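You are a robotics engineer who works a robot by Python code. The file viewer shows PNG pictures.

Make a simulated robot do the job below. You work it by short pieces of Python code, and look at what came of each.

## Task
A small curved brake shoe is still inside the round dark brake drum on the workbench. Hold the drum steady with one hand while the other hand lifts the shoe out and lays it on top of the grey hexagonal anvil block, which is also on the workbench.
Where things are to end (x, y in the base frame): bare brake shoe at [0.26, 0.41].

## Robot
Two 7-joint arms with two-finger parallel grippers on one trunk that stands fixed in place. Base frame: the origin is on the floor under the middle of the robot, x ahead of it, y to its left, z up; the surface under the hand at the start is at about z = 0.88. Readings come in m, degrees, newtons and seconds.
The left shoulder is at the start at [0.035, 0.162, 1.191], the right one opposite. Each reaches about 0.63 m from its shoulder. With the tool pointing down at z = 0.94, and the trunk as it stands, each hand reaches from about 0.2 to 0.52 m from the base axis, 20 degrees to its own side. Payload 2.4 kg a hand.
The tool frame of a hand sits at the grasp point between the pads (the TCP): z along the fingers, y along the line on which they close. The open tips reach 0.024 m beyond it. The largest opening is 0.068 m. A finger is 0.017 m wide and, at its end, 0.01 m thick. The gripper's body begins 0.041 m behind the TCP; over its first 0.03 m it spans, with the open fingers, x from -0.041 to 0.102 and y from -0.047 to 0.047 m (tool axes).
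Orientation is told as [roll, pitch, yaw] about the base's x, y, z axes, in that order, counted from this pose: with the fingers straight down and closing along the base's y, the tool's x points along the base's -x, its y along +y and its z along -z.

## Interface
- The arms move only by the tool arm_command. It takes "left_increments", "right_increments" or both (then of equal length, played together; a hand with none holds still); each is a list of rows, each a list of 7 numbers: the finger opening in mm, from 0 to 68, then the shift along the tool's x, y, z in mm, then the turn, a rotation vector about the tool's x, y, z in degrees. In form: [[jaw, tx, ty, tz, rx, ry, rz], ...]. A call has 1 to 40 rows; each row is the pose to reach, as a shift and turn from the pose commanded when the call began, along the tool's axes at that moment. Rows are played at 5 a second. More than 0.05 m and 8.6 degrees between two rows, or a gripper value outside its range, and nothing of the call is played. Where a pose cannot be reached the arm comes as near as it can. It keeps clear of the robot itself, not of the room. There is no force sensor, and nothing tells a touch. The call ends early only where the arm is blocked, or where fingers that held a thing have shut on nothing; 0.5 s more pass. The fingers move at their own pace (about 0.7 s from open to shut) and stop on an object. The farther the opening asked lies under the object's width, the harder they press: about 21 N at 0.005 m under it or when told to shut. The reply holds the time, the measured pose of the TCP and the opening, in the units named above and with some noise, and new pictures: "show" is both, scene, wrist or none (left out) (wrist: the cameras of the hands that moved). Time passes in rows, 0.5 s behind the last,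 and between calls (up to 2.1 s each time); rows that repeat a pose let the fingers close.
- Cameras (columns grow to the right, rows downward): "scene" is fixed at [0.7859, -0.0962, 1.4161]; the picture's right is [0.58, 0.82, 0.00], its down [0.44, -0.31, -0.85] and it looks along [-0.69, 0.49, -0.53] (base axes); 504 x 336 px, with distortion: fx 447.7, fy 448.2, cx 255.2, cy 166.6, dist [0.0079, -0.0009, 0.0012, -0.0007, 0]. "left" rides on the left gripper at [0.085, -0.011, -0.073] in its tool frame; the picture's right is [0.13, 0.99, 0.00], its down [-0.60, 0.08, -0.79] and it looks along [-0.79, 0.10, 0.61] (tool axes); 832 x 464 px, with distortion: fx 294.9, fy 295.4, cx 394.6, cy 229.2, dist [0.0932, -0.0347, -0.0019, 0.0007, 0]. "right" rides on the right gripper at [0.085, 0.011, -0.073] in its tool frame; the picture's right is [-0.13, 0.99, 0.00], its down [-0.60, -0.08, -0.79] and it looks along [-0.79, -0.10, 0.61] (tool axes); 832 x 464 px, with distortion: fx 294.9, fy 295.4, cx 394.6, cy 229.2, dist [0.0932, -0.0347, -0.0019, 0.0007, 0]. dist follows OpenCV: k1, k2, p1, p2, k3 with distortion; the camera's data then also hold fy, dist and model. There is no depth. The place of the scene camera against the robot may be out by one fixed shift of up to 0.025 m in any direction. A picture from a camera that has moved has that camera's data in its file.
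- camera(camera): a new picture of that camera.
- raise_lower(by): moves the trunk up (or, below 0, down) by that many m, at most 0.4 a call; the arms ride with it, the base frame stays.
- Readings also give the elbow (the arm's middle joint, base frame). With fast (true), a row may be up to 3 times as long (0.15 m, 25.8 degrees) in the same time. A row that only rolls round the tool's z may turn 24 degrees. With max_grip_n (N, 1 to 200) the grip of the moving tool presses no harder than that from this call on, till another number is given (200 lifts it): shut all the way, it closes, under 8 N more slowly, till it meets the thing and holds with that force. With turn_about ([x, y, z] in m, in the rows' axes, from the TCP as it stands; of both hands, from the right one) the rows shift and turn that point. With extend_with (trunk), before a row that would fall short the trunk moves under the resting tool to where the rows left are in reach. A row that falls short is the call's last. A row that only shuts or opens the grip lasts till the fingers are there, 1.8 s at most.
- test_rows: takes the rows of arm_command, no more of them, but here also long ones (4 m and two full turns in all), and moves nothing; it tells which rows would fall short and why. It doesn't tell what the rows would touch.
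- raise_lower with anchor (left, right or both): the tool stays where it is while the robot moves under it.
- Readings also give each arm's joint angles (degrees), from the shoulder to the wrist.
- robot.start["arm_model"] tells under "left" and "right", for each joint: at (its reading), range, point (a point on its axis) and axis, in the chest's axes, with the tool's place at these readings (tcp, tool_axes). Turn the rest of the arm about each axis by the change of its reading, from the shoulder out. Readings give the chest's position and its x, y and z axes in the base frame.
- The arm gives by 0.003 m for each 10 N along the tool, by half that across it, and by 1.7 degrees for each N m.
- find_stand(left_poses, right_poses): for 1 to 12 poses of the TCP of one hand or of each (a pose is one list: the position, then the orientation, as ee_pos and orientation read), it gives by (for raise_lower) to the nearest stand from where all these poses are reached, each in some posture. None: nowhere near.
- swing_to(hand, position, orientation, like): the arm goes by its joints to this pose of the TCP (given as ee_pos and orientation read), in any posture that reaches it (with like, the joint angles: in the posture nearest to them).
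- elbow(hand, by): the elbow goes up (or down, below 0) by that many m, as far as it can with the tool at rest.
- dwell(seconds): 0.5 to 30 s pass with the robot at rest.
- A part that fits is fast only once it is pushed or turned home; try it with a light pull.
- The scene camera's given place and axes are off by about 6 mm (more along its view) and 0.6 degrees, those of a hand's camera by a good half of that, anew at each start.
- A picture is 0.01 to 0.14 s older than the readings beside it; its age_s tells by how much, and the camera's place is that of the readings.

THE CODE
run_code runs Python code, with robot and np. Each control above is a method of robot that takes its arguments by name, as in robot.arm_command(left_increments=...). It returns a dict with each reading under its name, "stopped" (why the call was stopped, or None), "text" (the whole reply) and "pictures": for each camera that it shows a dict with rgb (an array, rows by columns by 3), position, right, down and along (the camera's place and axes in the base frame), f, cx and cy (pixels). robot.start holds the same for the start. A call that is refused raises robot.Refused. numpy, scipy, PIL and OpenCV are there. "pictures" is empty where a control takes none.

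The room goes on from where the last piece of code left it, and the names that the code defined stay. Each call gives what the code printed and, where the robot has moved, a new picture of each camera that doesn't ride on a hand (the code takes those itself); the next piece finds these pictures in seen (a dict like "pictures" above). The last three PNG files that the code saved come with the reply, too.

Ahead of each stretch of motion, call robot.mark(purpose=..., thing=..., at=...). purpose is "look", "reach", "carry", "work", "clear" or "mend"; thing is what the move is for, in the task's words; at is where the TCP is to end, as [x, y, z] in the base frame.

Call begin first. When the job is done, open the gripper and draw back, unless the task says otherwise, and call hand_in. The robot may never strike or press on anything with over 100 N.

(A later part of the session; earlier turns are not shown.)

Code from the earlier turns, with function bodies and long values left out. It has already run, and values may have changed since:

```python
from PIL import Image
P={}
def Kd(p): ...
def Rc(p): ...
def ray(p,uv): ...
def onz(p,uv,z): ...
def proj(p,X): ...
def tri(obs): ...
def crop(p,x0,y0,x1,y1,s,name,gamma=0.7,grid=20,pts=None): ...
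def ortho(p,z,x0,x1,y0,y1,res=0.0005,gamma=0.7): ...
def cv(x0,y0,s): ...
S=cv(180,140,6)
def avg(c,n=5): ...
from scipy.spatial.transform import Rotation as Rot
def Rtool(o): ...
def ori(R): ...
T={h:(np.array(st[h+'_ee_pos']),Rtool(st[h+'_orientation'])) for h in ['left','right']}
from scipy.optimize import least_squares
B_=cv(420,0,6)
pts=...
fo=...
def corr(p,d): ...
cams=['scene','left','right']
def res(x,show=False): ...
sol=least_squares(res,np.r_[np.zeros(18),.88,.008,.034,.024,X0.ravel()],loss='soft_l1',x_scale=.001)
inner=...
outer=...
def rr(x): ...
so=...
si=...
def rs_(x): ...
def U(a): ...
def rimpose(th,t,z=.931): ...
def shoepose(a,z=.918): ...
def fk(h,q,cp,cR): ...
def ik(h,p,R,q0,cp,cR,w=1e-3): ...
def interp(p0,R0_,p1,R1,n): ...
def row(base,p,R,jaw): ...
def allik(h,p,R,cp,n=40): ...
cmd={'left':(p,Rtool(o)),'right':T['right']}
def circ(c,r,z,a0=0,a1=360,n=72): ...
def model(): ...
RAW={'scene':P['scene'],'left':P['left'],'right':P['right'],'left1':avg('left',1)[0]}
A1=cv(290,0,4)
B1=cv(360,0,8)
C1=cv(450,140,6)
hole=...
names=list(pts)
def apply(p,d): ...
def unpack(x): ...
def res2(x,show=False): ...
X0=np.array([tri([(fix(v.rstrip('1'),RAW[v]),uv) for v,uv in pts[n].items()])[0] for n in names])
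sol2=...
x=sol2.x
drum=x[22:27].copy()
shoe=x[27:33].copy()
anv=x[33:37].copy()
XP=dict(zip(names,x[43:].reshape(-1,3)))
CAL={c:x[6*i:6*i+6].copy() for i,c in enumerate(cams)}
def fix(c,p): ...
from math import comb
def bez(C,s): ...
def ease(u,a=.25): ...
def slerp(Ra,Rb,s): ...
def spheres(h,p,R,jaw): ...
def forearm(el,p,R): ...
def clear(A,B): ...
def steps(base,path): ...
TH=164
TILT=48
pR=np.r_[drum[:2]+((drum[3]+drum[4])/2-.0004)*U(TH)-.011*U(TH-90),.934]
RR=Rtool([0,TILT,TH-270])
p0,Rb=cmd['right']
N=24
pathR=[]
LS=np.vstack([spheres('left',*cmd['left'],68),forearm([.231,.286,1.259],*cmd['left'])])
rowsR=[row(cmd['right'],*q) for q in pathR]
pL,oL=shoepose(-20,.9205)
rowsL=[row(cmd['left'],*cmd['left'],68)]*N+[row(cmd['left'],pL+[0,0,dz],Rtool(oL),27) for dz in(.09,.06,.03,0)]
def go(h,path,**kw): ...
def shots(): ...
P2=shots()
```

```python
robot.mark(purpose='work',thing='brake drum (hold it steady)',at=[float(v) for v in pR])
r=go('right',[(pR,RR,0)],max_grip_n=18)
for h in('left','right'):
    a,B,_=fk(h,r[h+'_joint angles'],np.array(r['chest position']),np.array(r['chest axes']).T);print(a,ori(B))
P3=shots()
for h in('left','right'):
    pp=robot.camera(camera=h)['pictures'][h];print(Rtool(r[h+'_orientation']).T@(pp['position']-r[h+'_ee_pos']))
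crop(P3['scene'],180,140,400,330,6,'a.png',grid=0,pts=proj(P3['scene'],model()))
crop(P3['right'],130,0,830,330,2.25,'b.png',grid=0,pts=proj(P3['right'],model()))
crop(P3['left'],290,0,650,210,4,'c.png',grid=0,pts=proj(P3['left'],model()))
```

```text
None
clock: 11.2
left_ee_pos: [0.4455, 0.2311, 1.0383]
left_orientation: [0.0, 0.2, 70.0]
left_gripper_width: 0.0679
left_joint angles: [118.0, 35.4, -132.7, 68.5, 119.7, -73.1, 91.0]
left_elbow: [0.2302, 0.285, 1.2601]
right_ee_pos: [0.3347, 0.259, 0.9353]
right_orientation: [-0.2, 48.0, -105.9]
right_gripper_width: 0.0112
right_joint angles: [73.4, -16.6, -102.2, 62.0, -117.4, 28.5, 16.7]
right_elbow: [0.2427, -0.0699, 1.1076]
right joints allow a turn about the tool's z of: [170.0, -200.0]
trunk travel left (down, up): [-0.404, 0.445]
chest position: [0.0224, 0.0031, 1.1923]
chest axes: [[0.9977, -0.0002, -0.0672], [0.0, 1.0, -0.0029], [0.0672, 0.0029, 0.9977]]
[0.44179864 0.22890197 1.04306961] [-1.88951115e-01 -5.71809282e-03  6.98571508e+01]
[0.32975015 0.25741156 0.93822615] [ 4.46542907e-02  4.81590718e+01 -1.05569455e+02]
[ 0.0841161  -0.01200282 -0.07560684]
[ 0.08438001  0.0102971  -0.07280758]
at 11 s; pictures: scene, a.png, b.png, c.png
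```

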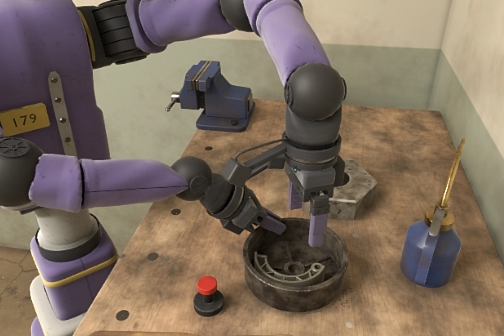

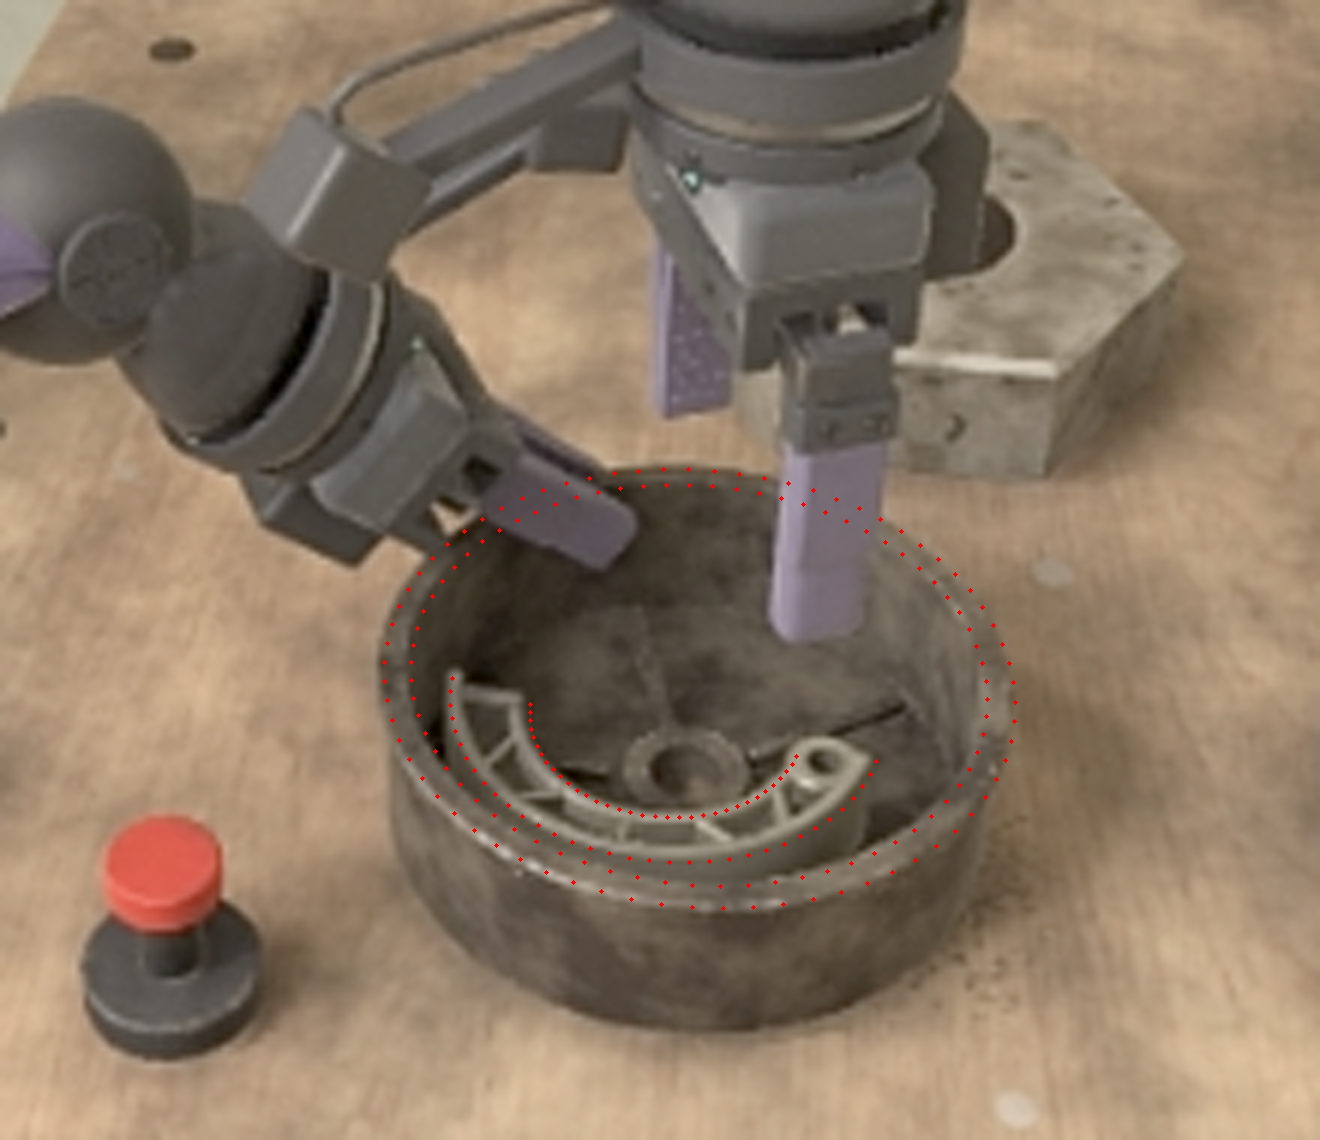

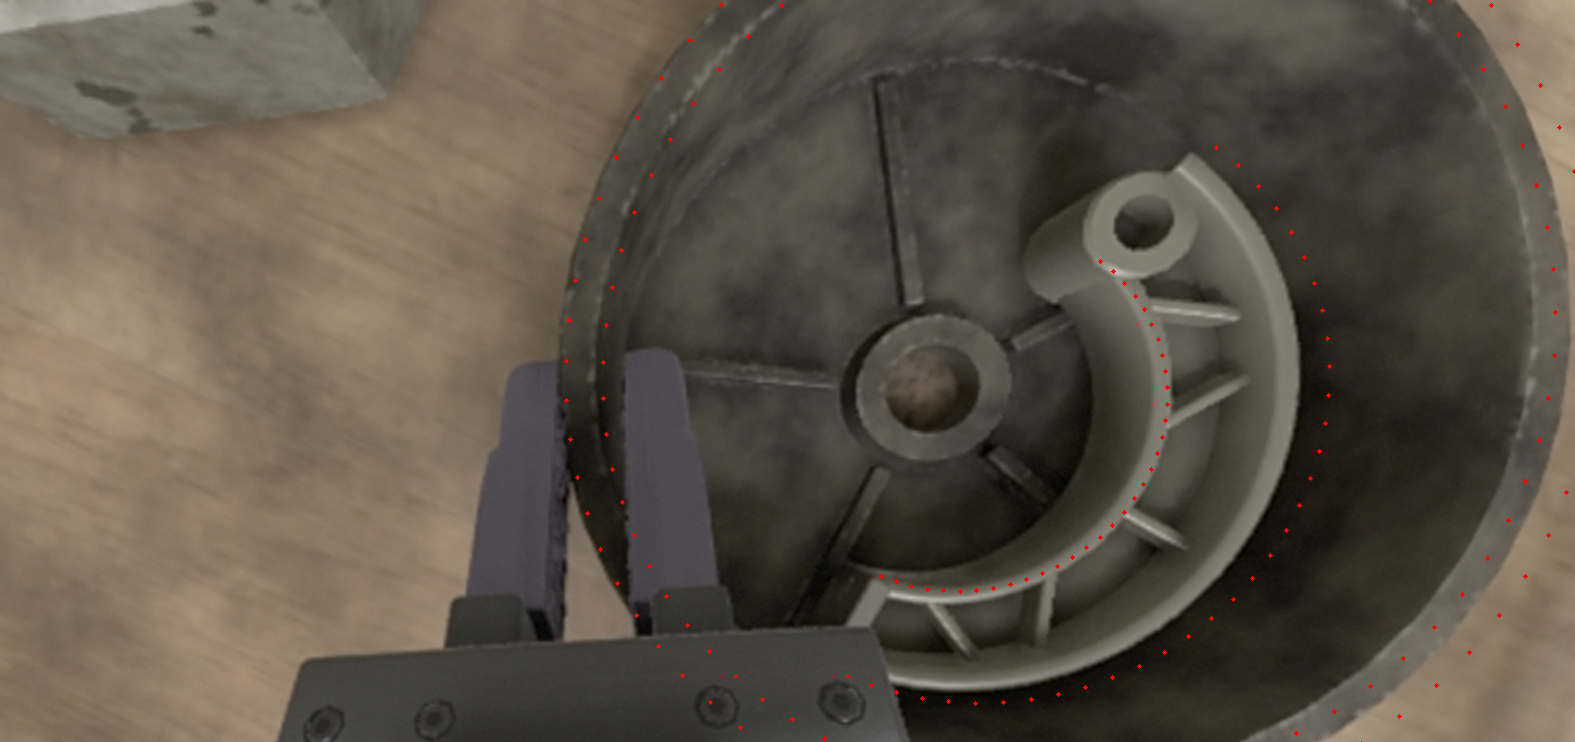

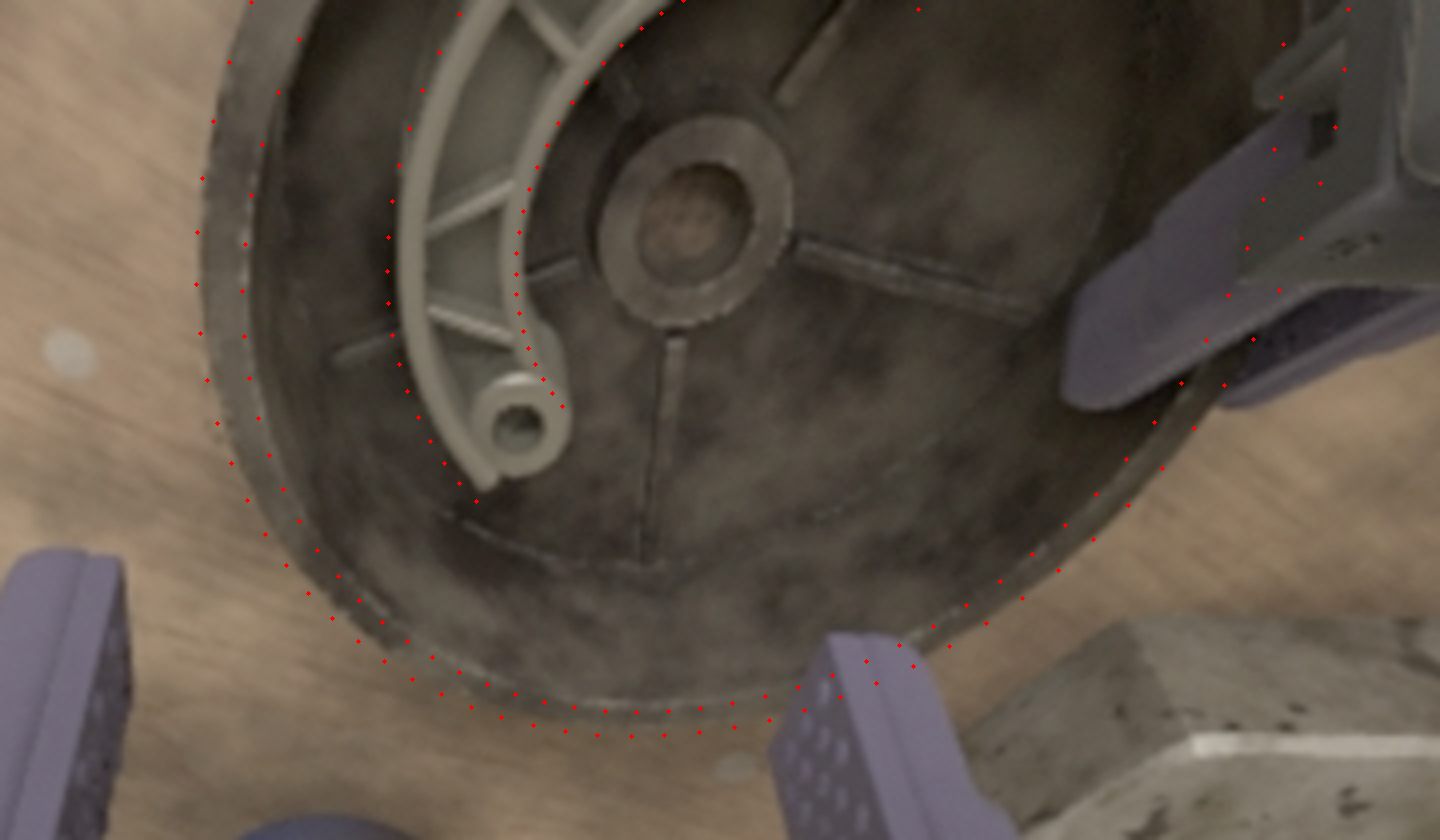

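```python
V=unpack(x)
d1=onz(V['left1'],A1(519,426),XP['eye'][2])[0]-XP['eye'];d2=onz(V['left1'],A1(695,224),XP['hub'][2])[0]-XP['hub']
d3=onz(V['scene'],S(821,760),XP['eye'][2])[0]-XP['eye']
print(d1,d2,d3);dd=(d1+d2+d3)[:2]/3
shoe[:2]+=dd;drum[:2]+=dd
pL,oL=shoepose(-20,.9205);RL=Rtool(oL);print(pL)
p0=cmd['left'][0];p1=np.r_[pL[:2],.959];N=7
path=[(p0+(p1-p0)*ease(i/N,.3),RL,68+(28-68)*min(1,i/4)) for i in range(1,N+1)]
print(robot.test_rows(left_increments=[row(cmd['left'],*q) for q in path+[(pL,RL,28)]])['text'])
robot.mark(purpose='reach',thing='brake shoe',at=[float(v) for v in pL])
r=go('left',path)
P4=shots()
def fingers(p,R,jaw,z=.024,t=.0095):
    return np.array([p+R@[sx*.0077,sy*(jaw/2000+.0005+k*t),z] for sx in(-1,1) for sy in(-1,1) for k in(0,1)])
pm=np.array(r['left_ee_pos']);Rm=Rtool(r['left_orientation'])
F=np.vstack([fingers(pm,Rm,28),fingers(np.r_[pm[:2],shoe[2]+.024],Rm,28)])
crop(P4['scene'],150,80,400,330,5,'a.png',grid=0)
crop(P4['right'],330,0,830,330,3,'b.png',grid=0)
crop(P4['left'],260,0,660,290,4,'c.png',grid=20,pts=proj(P4['left'],F))
```

```text
[-0.00168619 -0.00075398  0.        ] [-0.00175074 -0.00015462  0.        ] [-0.00282466 -0.00027373  0.        ]
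[0.44433464 0.23112029 0.9205    ]
every row is in reach
None
clock: 13.0
left_ee_pos: [0.4439, 0.2305, 0.9587]
left_orientation: [0.1, 0.1, 70.0]
left_gripper_width: 0.0283
left_joint angles: [101.9, 37.3, -123.1, 67.2, 108.0, -67.2, 94.3]
left_elbow: [0.2381, 0.2904, 1.2063]
right_ee_pos: [0.3345, 0.2586, 0.9354]
right_orientation: [-0.2, 48.0, -105.9]
right_gripper_width: 0.0112
right_joint angles: [73.6, -16.5, -102.2, 62.2, -117.3, 28.6, 16.7]
right_elbow: [0.2427, -0.0699, 1.1076]
left joints allow a turn about the tool's z of: [260.0, -80.0]
trunk travel left (down, up): [-0.404, 0.445]
chest position: [0.0214, 0.003, 1.1911]
chest axes: [[0.9977, -0.0002, -0.0672], [0.0, 1.0, -0.0029], [0.0672, 0.0029, 0.9977]]
at 13 s; pictures: scene, a.png, b.png, c.png
```

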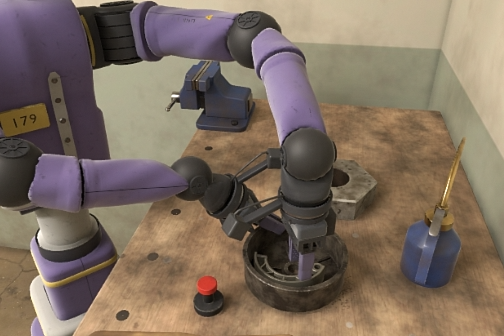

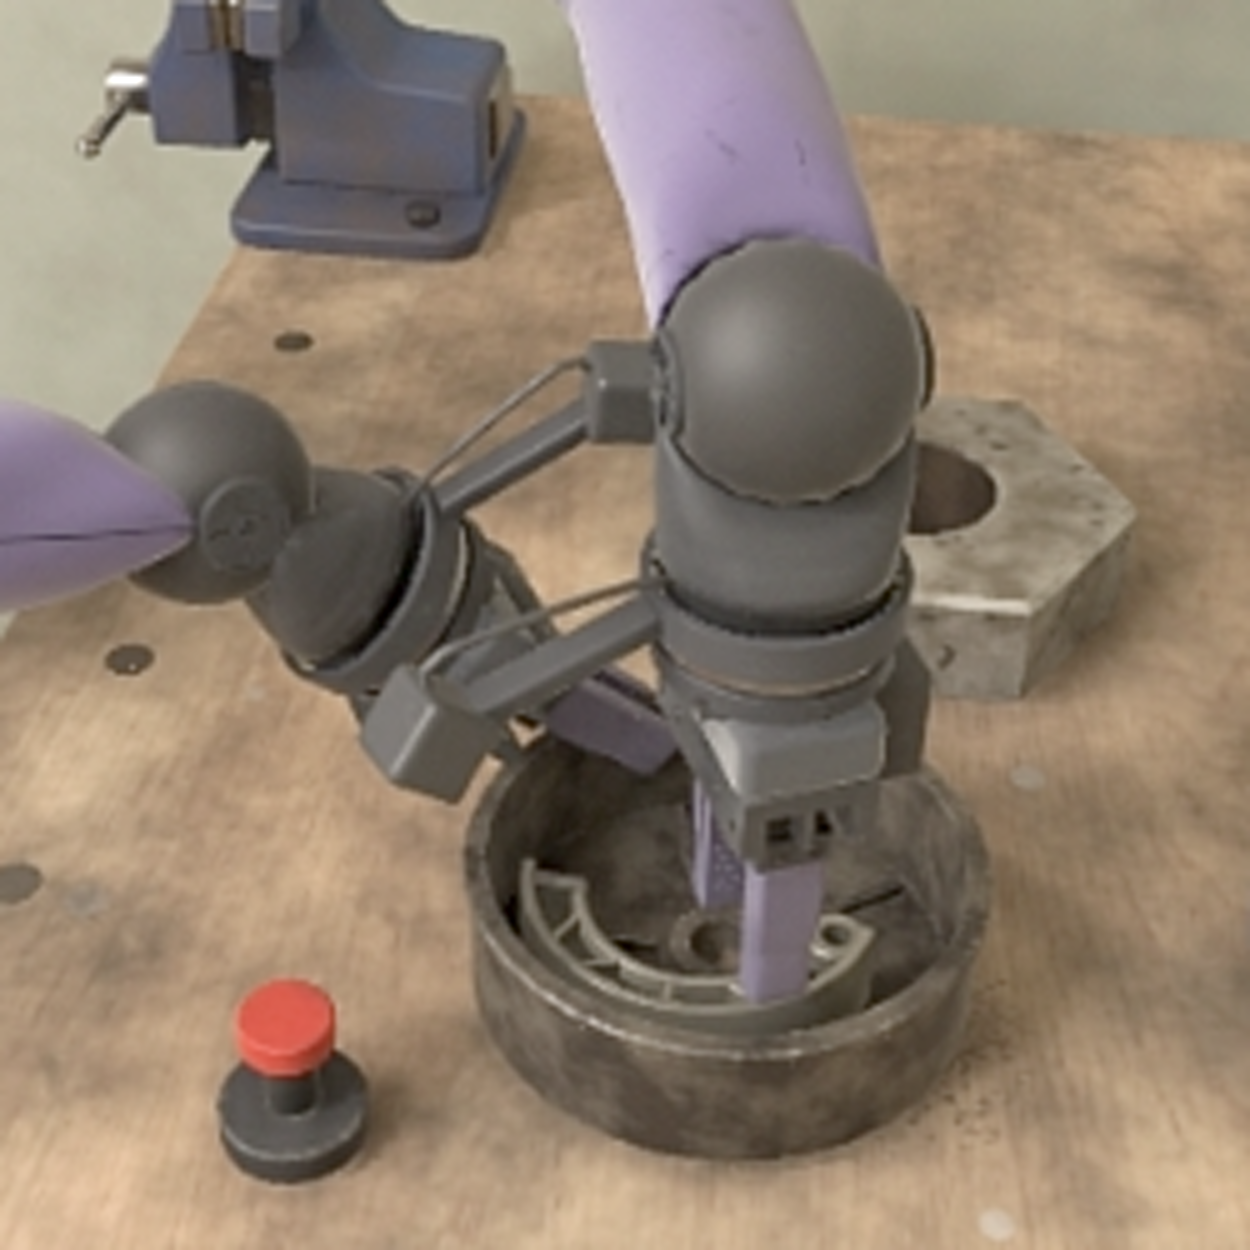

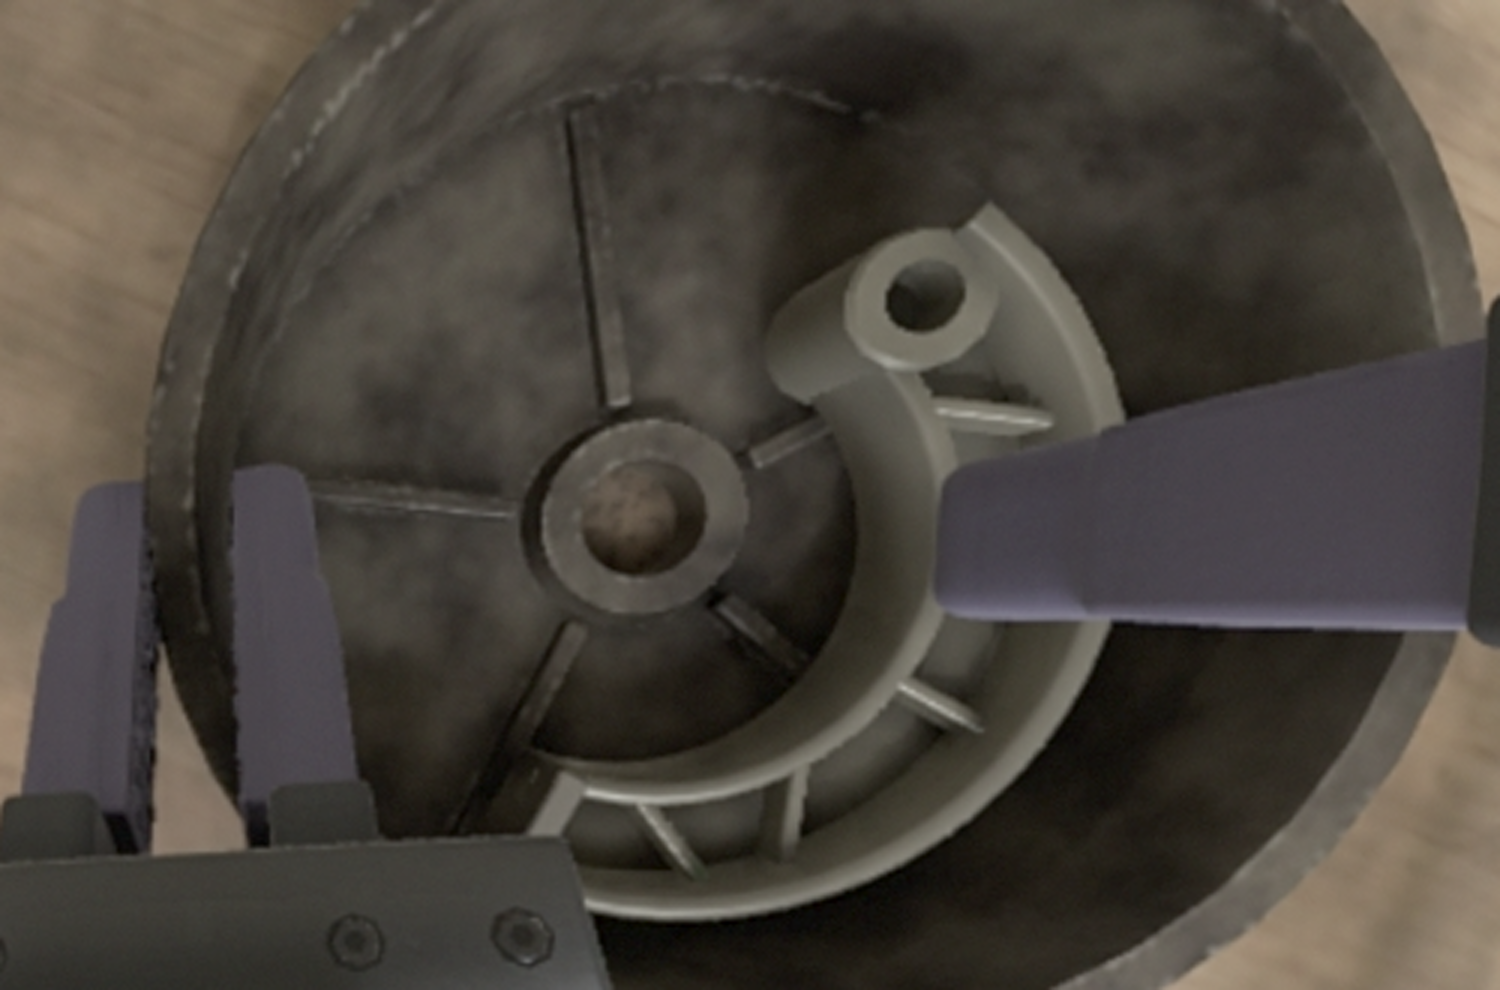

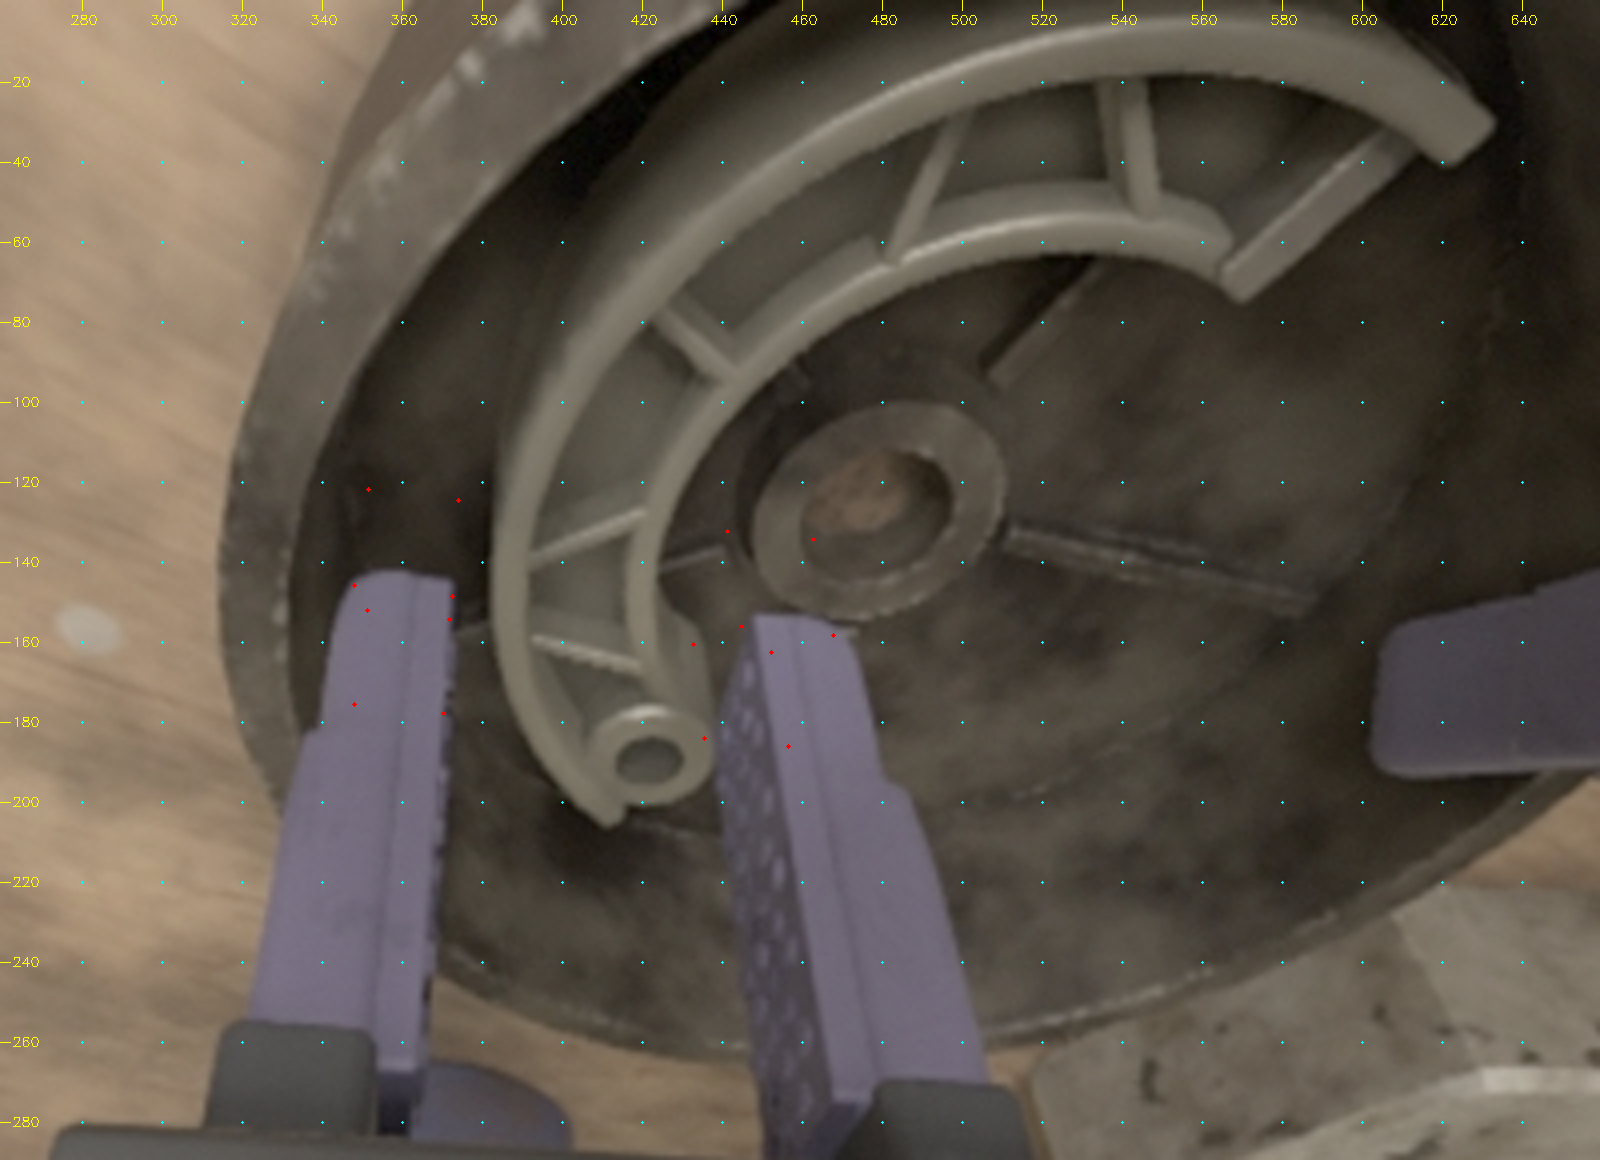

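```python
pG=pL+np.r_[.0007*U(-20),0]
p0=cmd['left'][0];N=5
r=go('left',[(p0+(pG-p0)*ease(i/N,.35),RL,28) for i in range(1,N+1)])
if r['stopped'] is None and np.linalg.norm(np.array(r['left_ee_pos'])-pG)<.003:
    r=go('left',[(pG,RL,0)])
rG=r
P5=shots()
crop(P5['scene'],150,80,400,330,5,'a.png',grid=0)
crop(P5['right'],330,0,830,330,3,'b.png',grid=0)
crop(P5['left'],300,20,720,290,4,'c.png',grid=20)
```

```text
None
clock: 14.2
left_ee_pos: [0.4437, 0.2284, 0.9308]
left_orientation: [-0.8, 0.3, 70.0]
left_gripper_width: 0.027
left_joint angles: [96.4, 35.7, -121.9, 62.7, 107.3, -63.6, 92.4]
left_elbow: [0.2435, 0.2818, 1.1868]
right_ee_pos: [0.3341, 0.257, 0.9355]
right_orientation: [-0.1, 48.0, -105.6]
right_gripper_width: 0.0112
right_joint angles: [73.4, -16.6, -102.2, 61.0, -115.5, 28.1, 14.5]
right_elbow: [0.2388, -0.0675, 1.1093]
left joints allow a turn about the tool's z of: [260.0, -80.0]
trunk travel left (down, up): [-0.404, 0.445]
chest position: [0.0191, 0.002, 1.1916]
chest axes: [[0.9979, 0.0, -0.0641], [-0.0001, 1.0, -0.0021], [0.0641, 0.0021, 0.9979]]
at 14 s; pictures: scene, a.png, b.png, c.png
```

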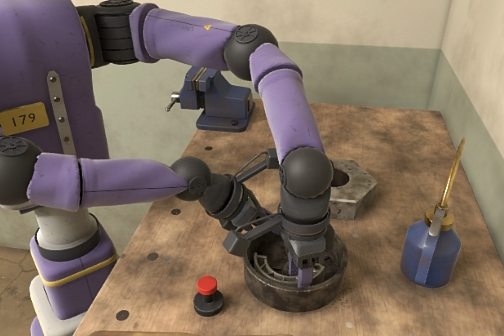

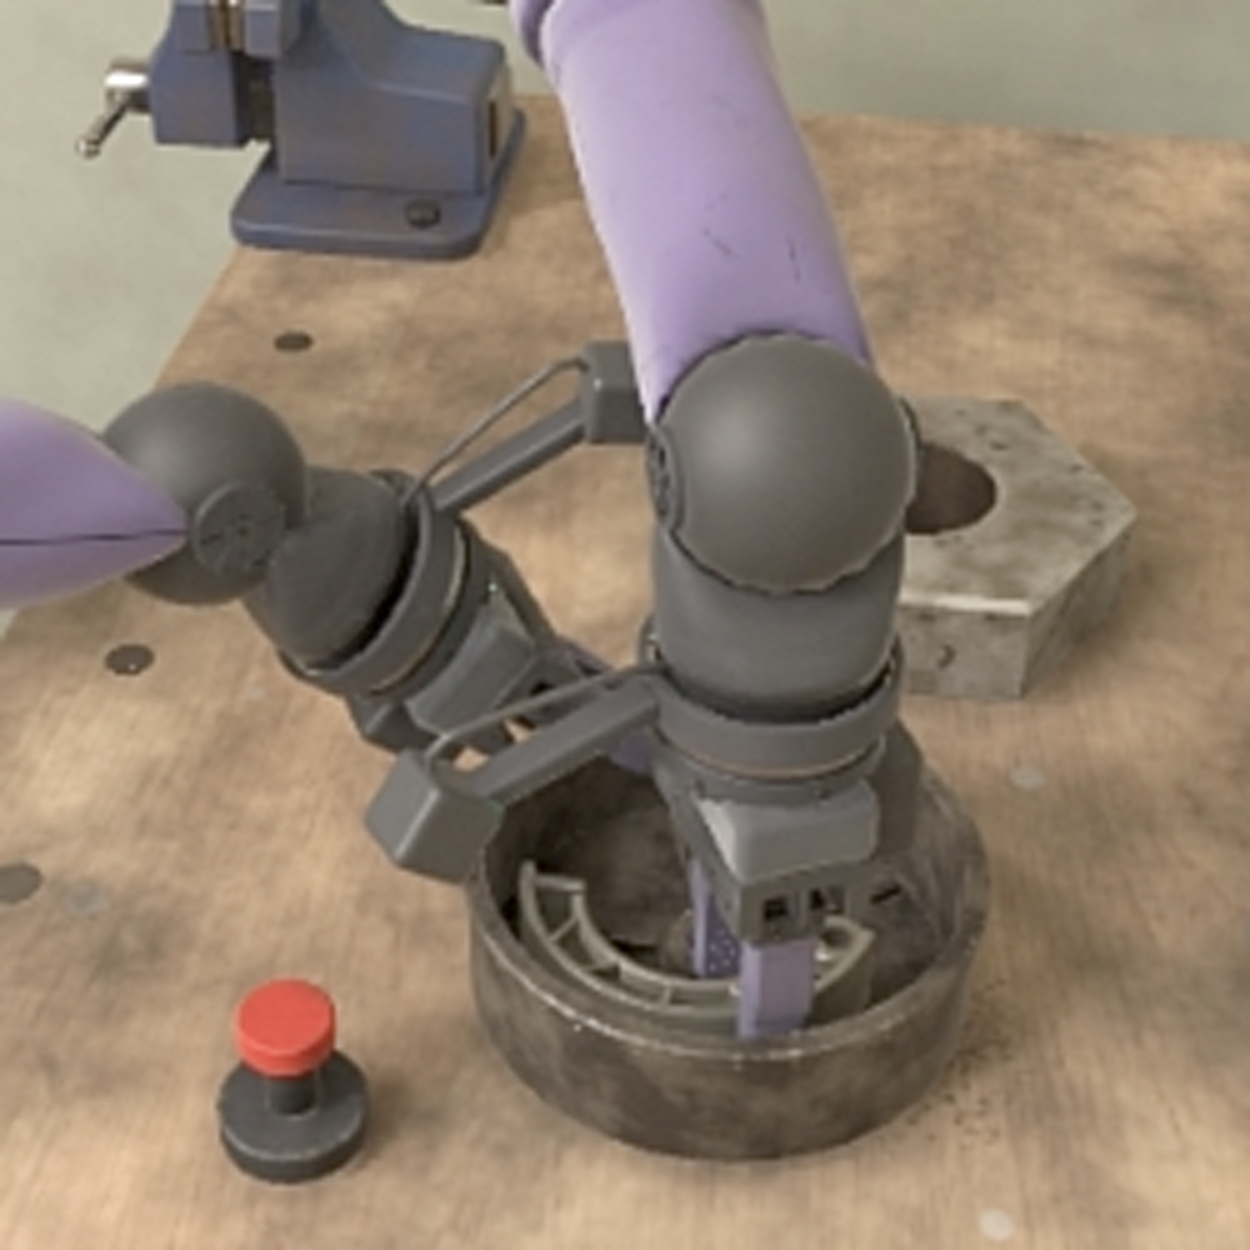

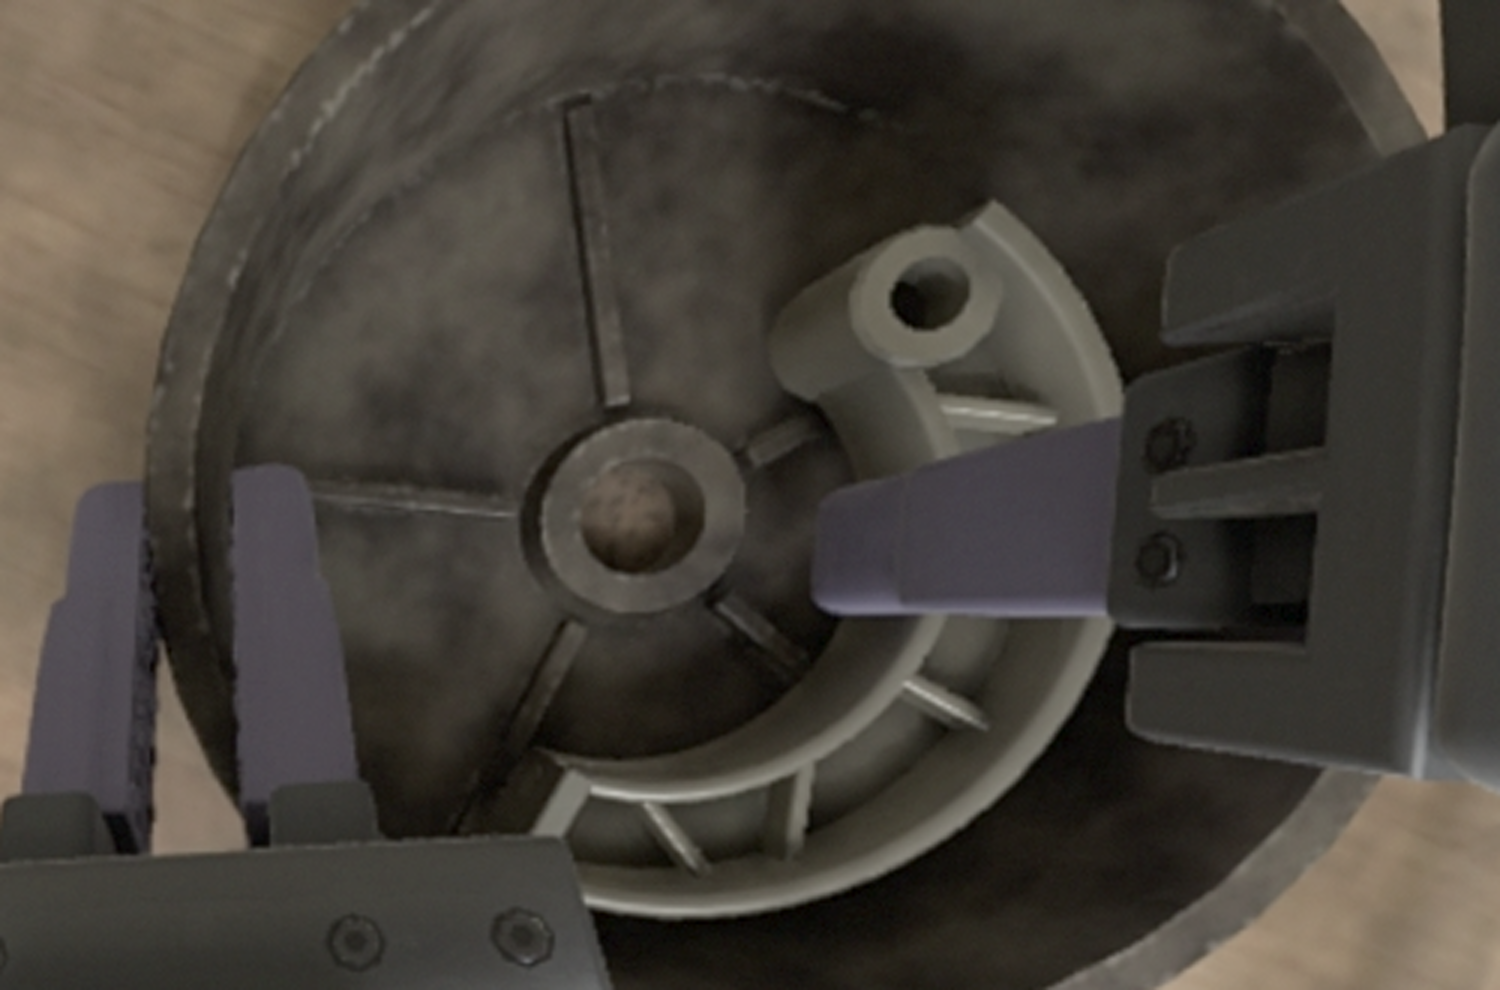

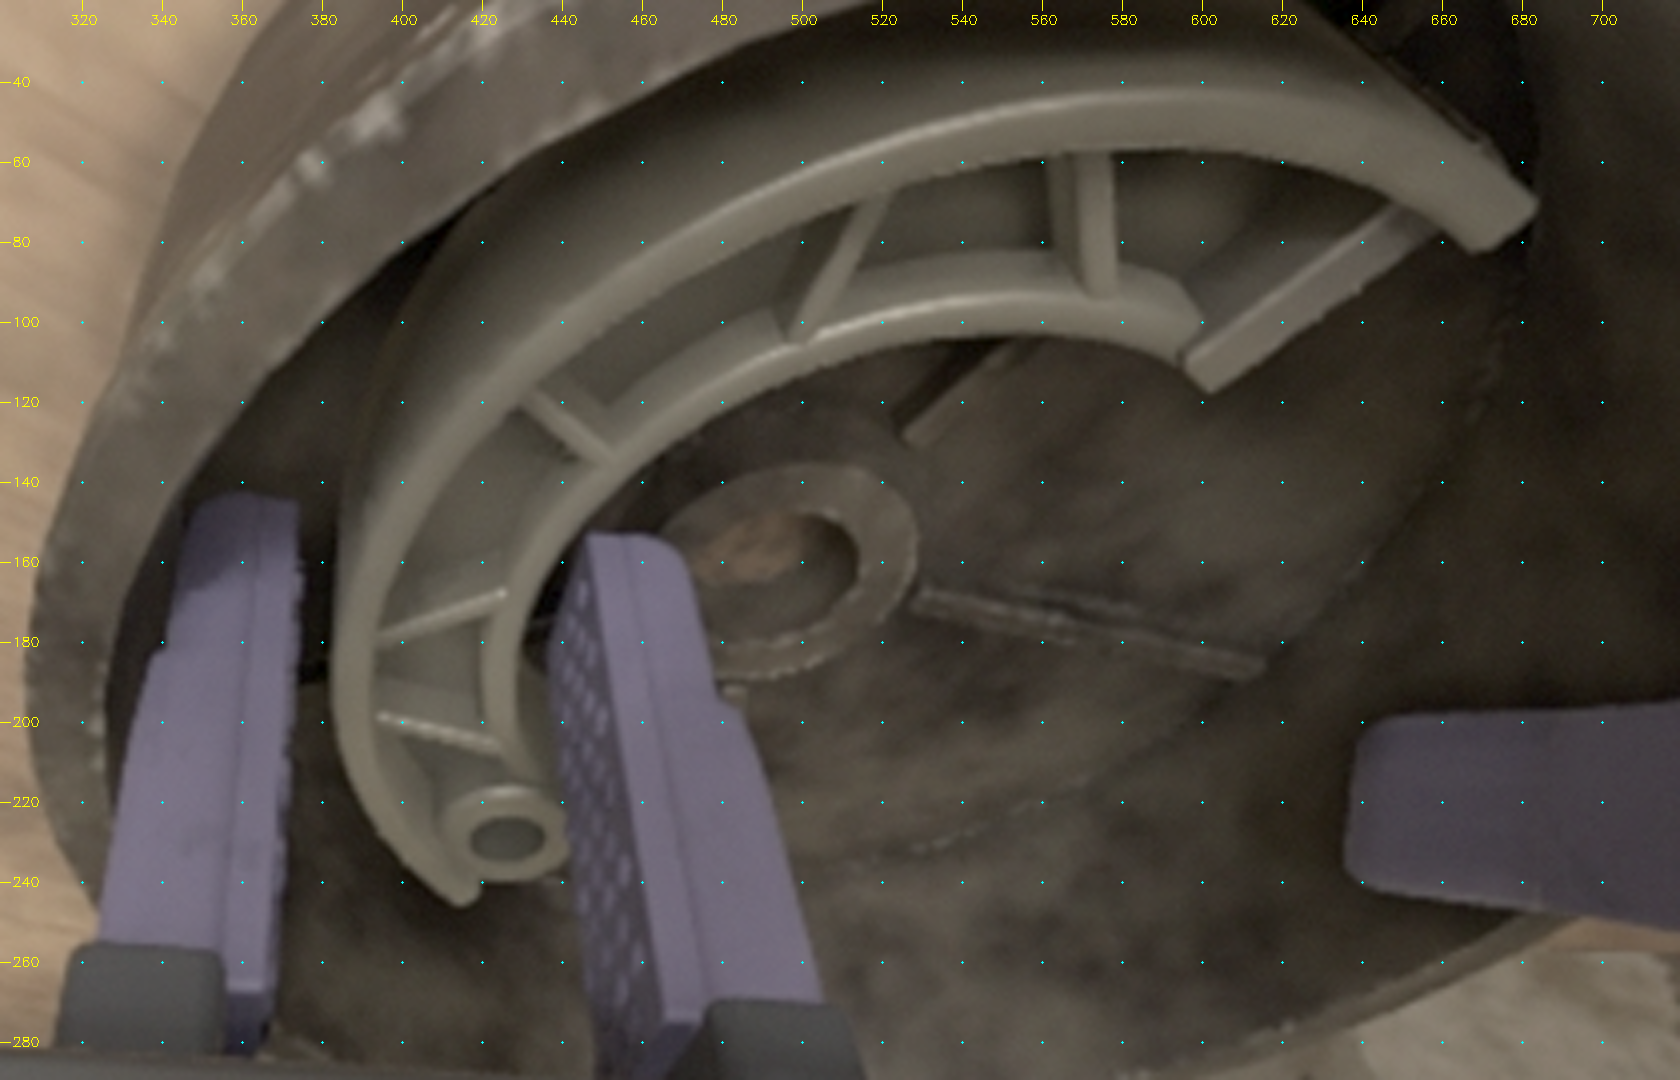

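```python
P5={c:fix(c,avg(c,3)[0]) for c in cams}
pm=np.array(r['left_ee_pos']);Rm=Rtool(r['left_orientation'])
print('cam in tool',Rm.T@(P5['left']['position']-pm))
E5=cv(300,20,4);E4=cv(260,0,4)
ob={'eye':(A1(519,426),E4(650,759),E5(506,838)),'hub':(A1(695,224),E4(877,515),E5(779,576)),'incorner':(None,E4(1243,303),E5(1210,393)),'outcorner':(None,E4(1497,123),E5(1539,205)),'rib4':(A1(512,183),E4(645,512),E5(505,594))}
for k,(a,b,c) in ob.items():
    o=[(P4['left'],b),(P5['left'],c)]+([(P3['left'],a)] if a else [])
    print(k,tri(o))
rim5=[E5(*q) for q in[(108,700),(125,590),(185,485),(290,345),(420,235),(560,140),(720,55),(860,3)]]
for z in(.929,.9316,.934):
    W=onz(P5['left'],rim5,z);print(z,((W-pm)@Rm).round(4)[:4].tolist(),np.linalg.norm(W[:,:2]-drum[:2],axis=1).round(4))
W=onz(P5['left'],[E5(*q) for q in[(332,700),(340,600),(380,500)]],shoe[2]);print(((W-pm)@Rm).round(4))
W=onz(P5['left'],[E5(*q) for q in[(515,700),(530,610),(585,520)]],shoe[5]);print(((W-pm)@Rm).round(4))
print('forearm',clear(spheres('right',np.array(r['right_ee_pos']),RR,11),forearm(r['left_elbow'],pm,Rm)))
crop(P5['left'],290,90,500,270,7,'a.png',grid=20,gamma=.55,pts=proj(P5['left'],model()))
crop(P5['scene'],260,230,360,320,12,'b.png',grid=0)
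Image.fromarray(P5["right"]["rgb"]).resize((1664,928),Image.LANCZOS).save("right.png")
print(robot.test_rows(left_increments=[[28,0,0,0,0,0,0],[28,0,0,5,0,0,0]])['text'])
```

```text
cam in tool [ 0.07995496 -0.01612598 -0.07373486]
eye (array([0.44171962, 0.2656901 , 0.91394647]), [0.0007, 0.0006, 0.0001])
hub (array([0.40746178, 0.24973329, 0.892525  ]), [0.0004, 0.001, 0.0009])
incorner (array([0.37819786, 0.21917728, 0.91371975]), [0.0001, 0.0001])
outcorner (array([0.36261491, 0.2071468 , 0.91596688]), [0.0001, 0.0001])
rib4 (array([0.43687583, 0.22960105, 0.91078817]), [0.0006, 0.0003, 0.0003])
0.929 [[-0.0011, -0.0309, 0.0022], [0.0122, -0.0288, 0.0023], [0.0231, -0.0238, 0.0023], [0.0352, -0.0166, 0.0022]] [0.0727 0.0732 0.0726 0.0729 0.0726 0.0727 0.0729 0.0728]
0.9316 [[0.0017, -0.0304, -0.0004], [0.0145, -0.0283, -0.0003], [0.025, -0.0235, -0.0003], [0.0367, -0.0166, -0.0004]] [0.0725 0.0735 0.0732 0.0737 0.0737 0.0738 0.074  0.0739]
0.934 [[0.0042, -0.0299, -0.0028], [0.0166, -0.0279, -0.0027], [0.0268, -0.0233, -0.0027], [0.0381, -0.0166, -0.0028]] [0.0724 0.0738 0.0738 0.0746 0.0746 0.0748 0.075  0.0749]
[[-0.0084 -0.0099  0.012 ]
 [ 0.0049 -0.0104  0.012 ]
 [ 0.0164 -0.0081  0.0121]]
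[[-0.0121  0.0106  0.0179]
 [ 0.0008  0.0093  0.018 ]
 [ 0.0121  0.0119  0.018 ]]
forearm 0.01944050153822057
every row is in reach
at 14 s; pictures: scene, a.png, b.png, right.png
```

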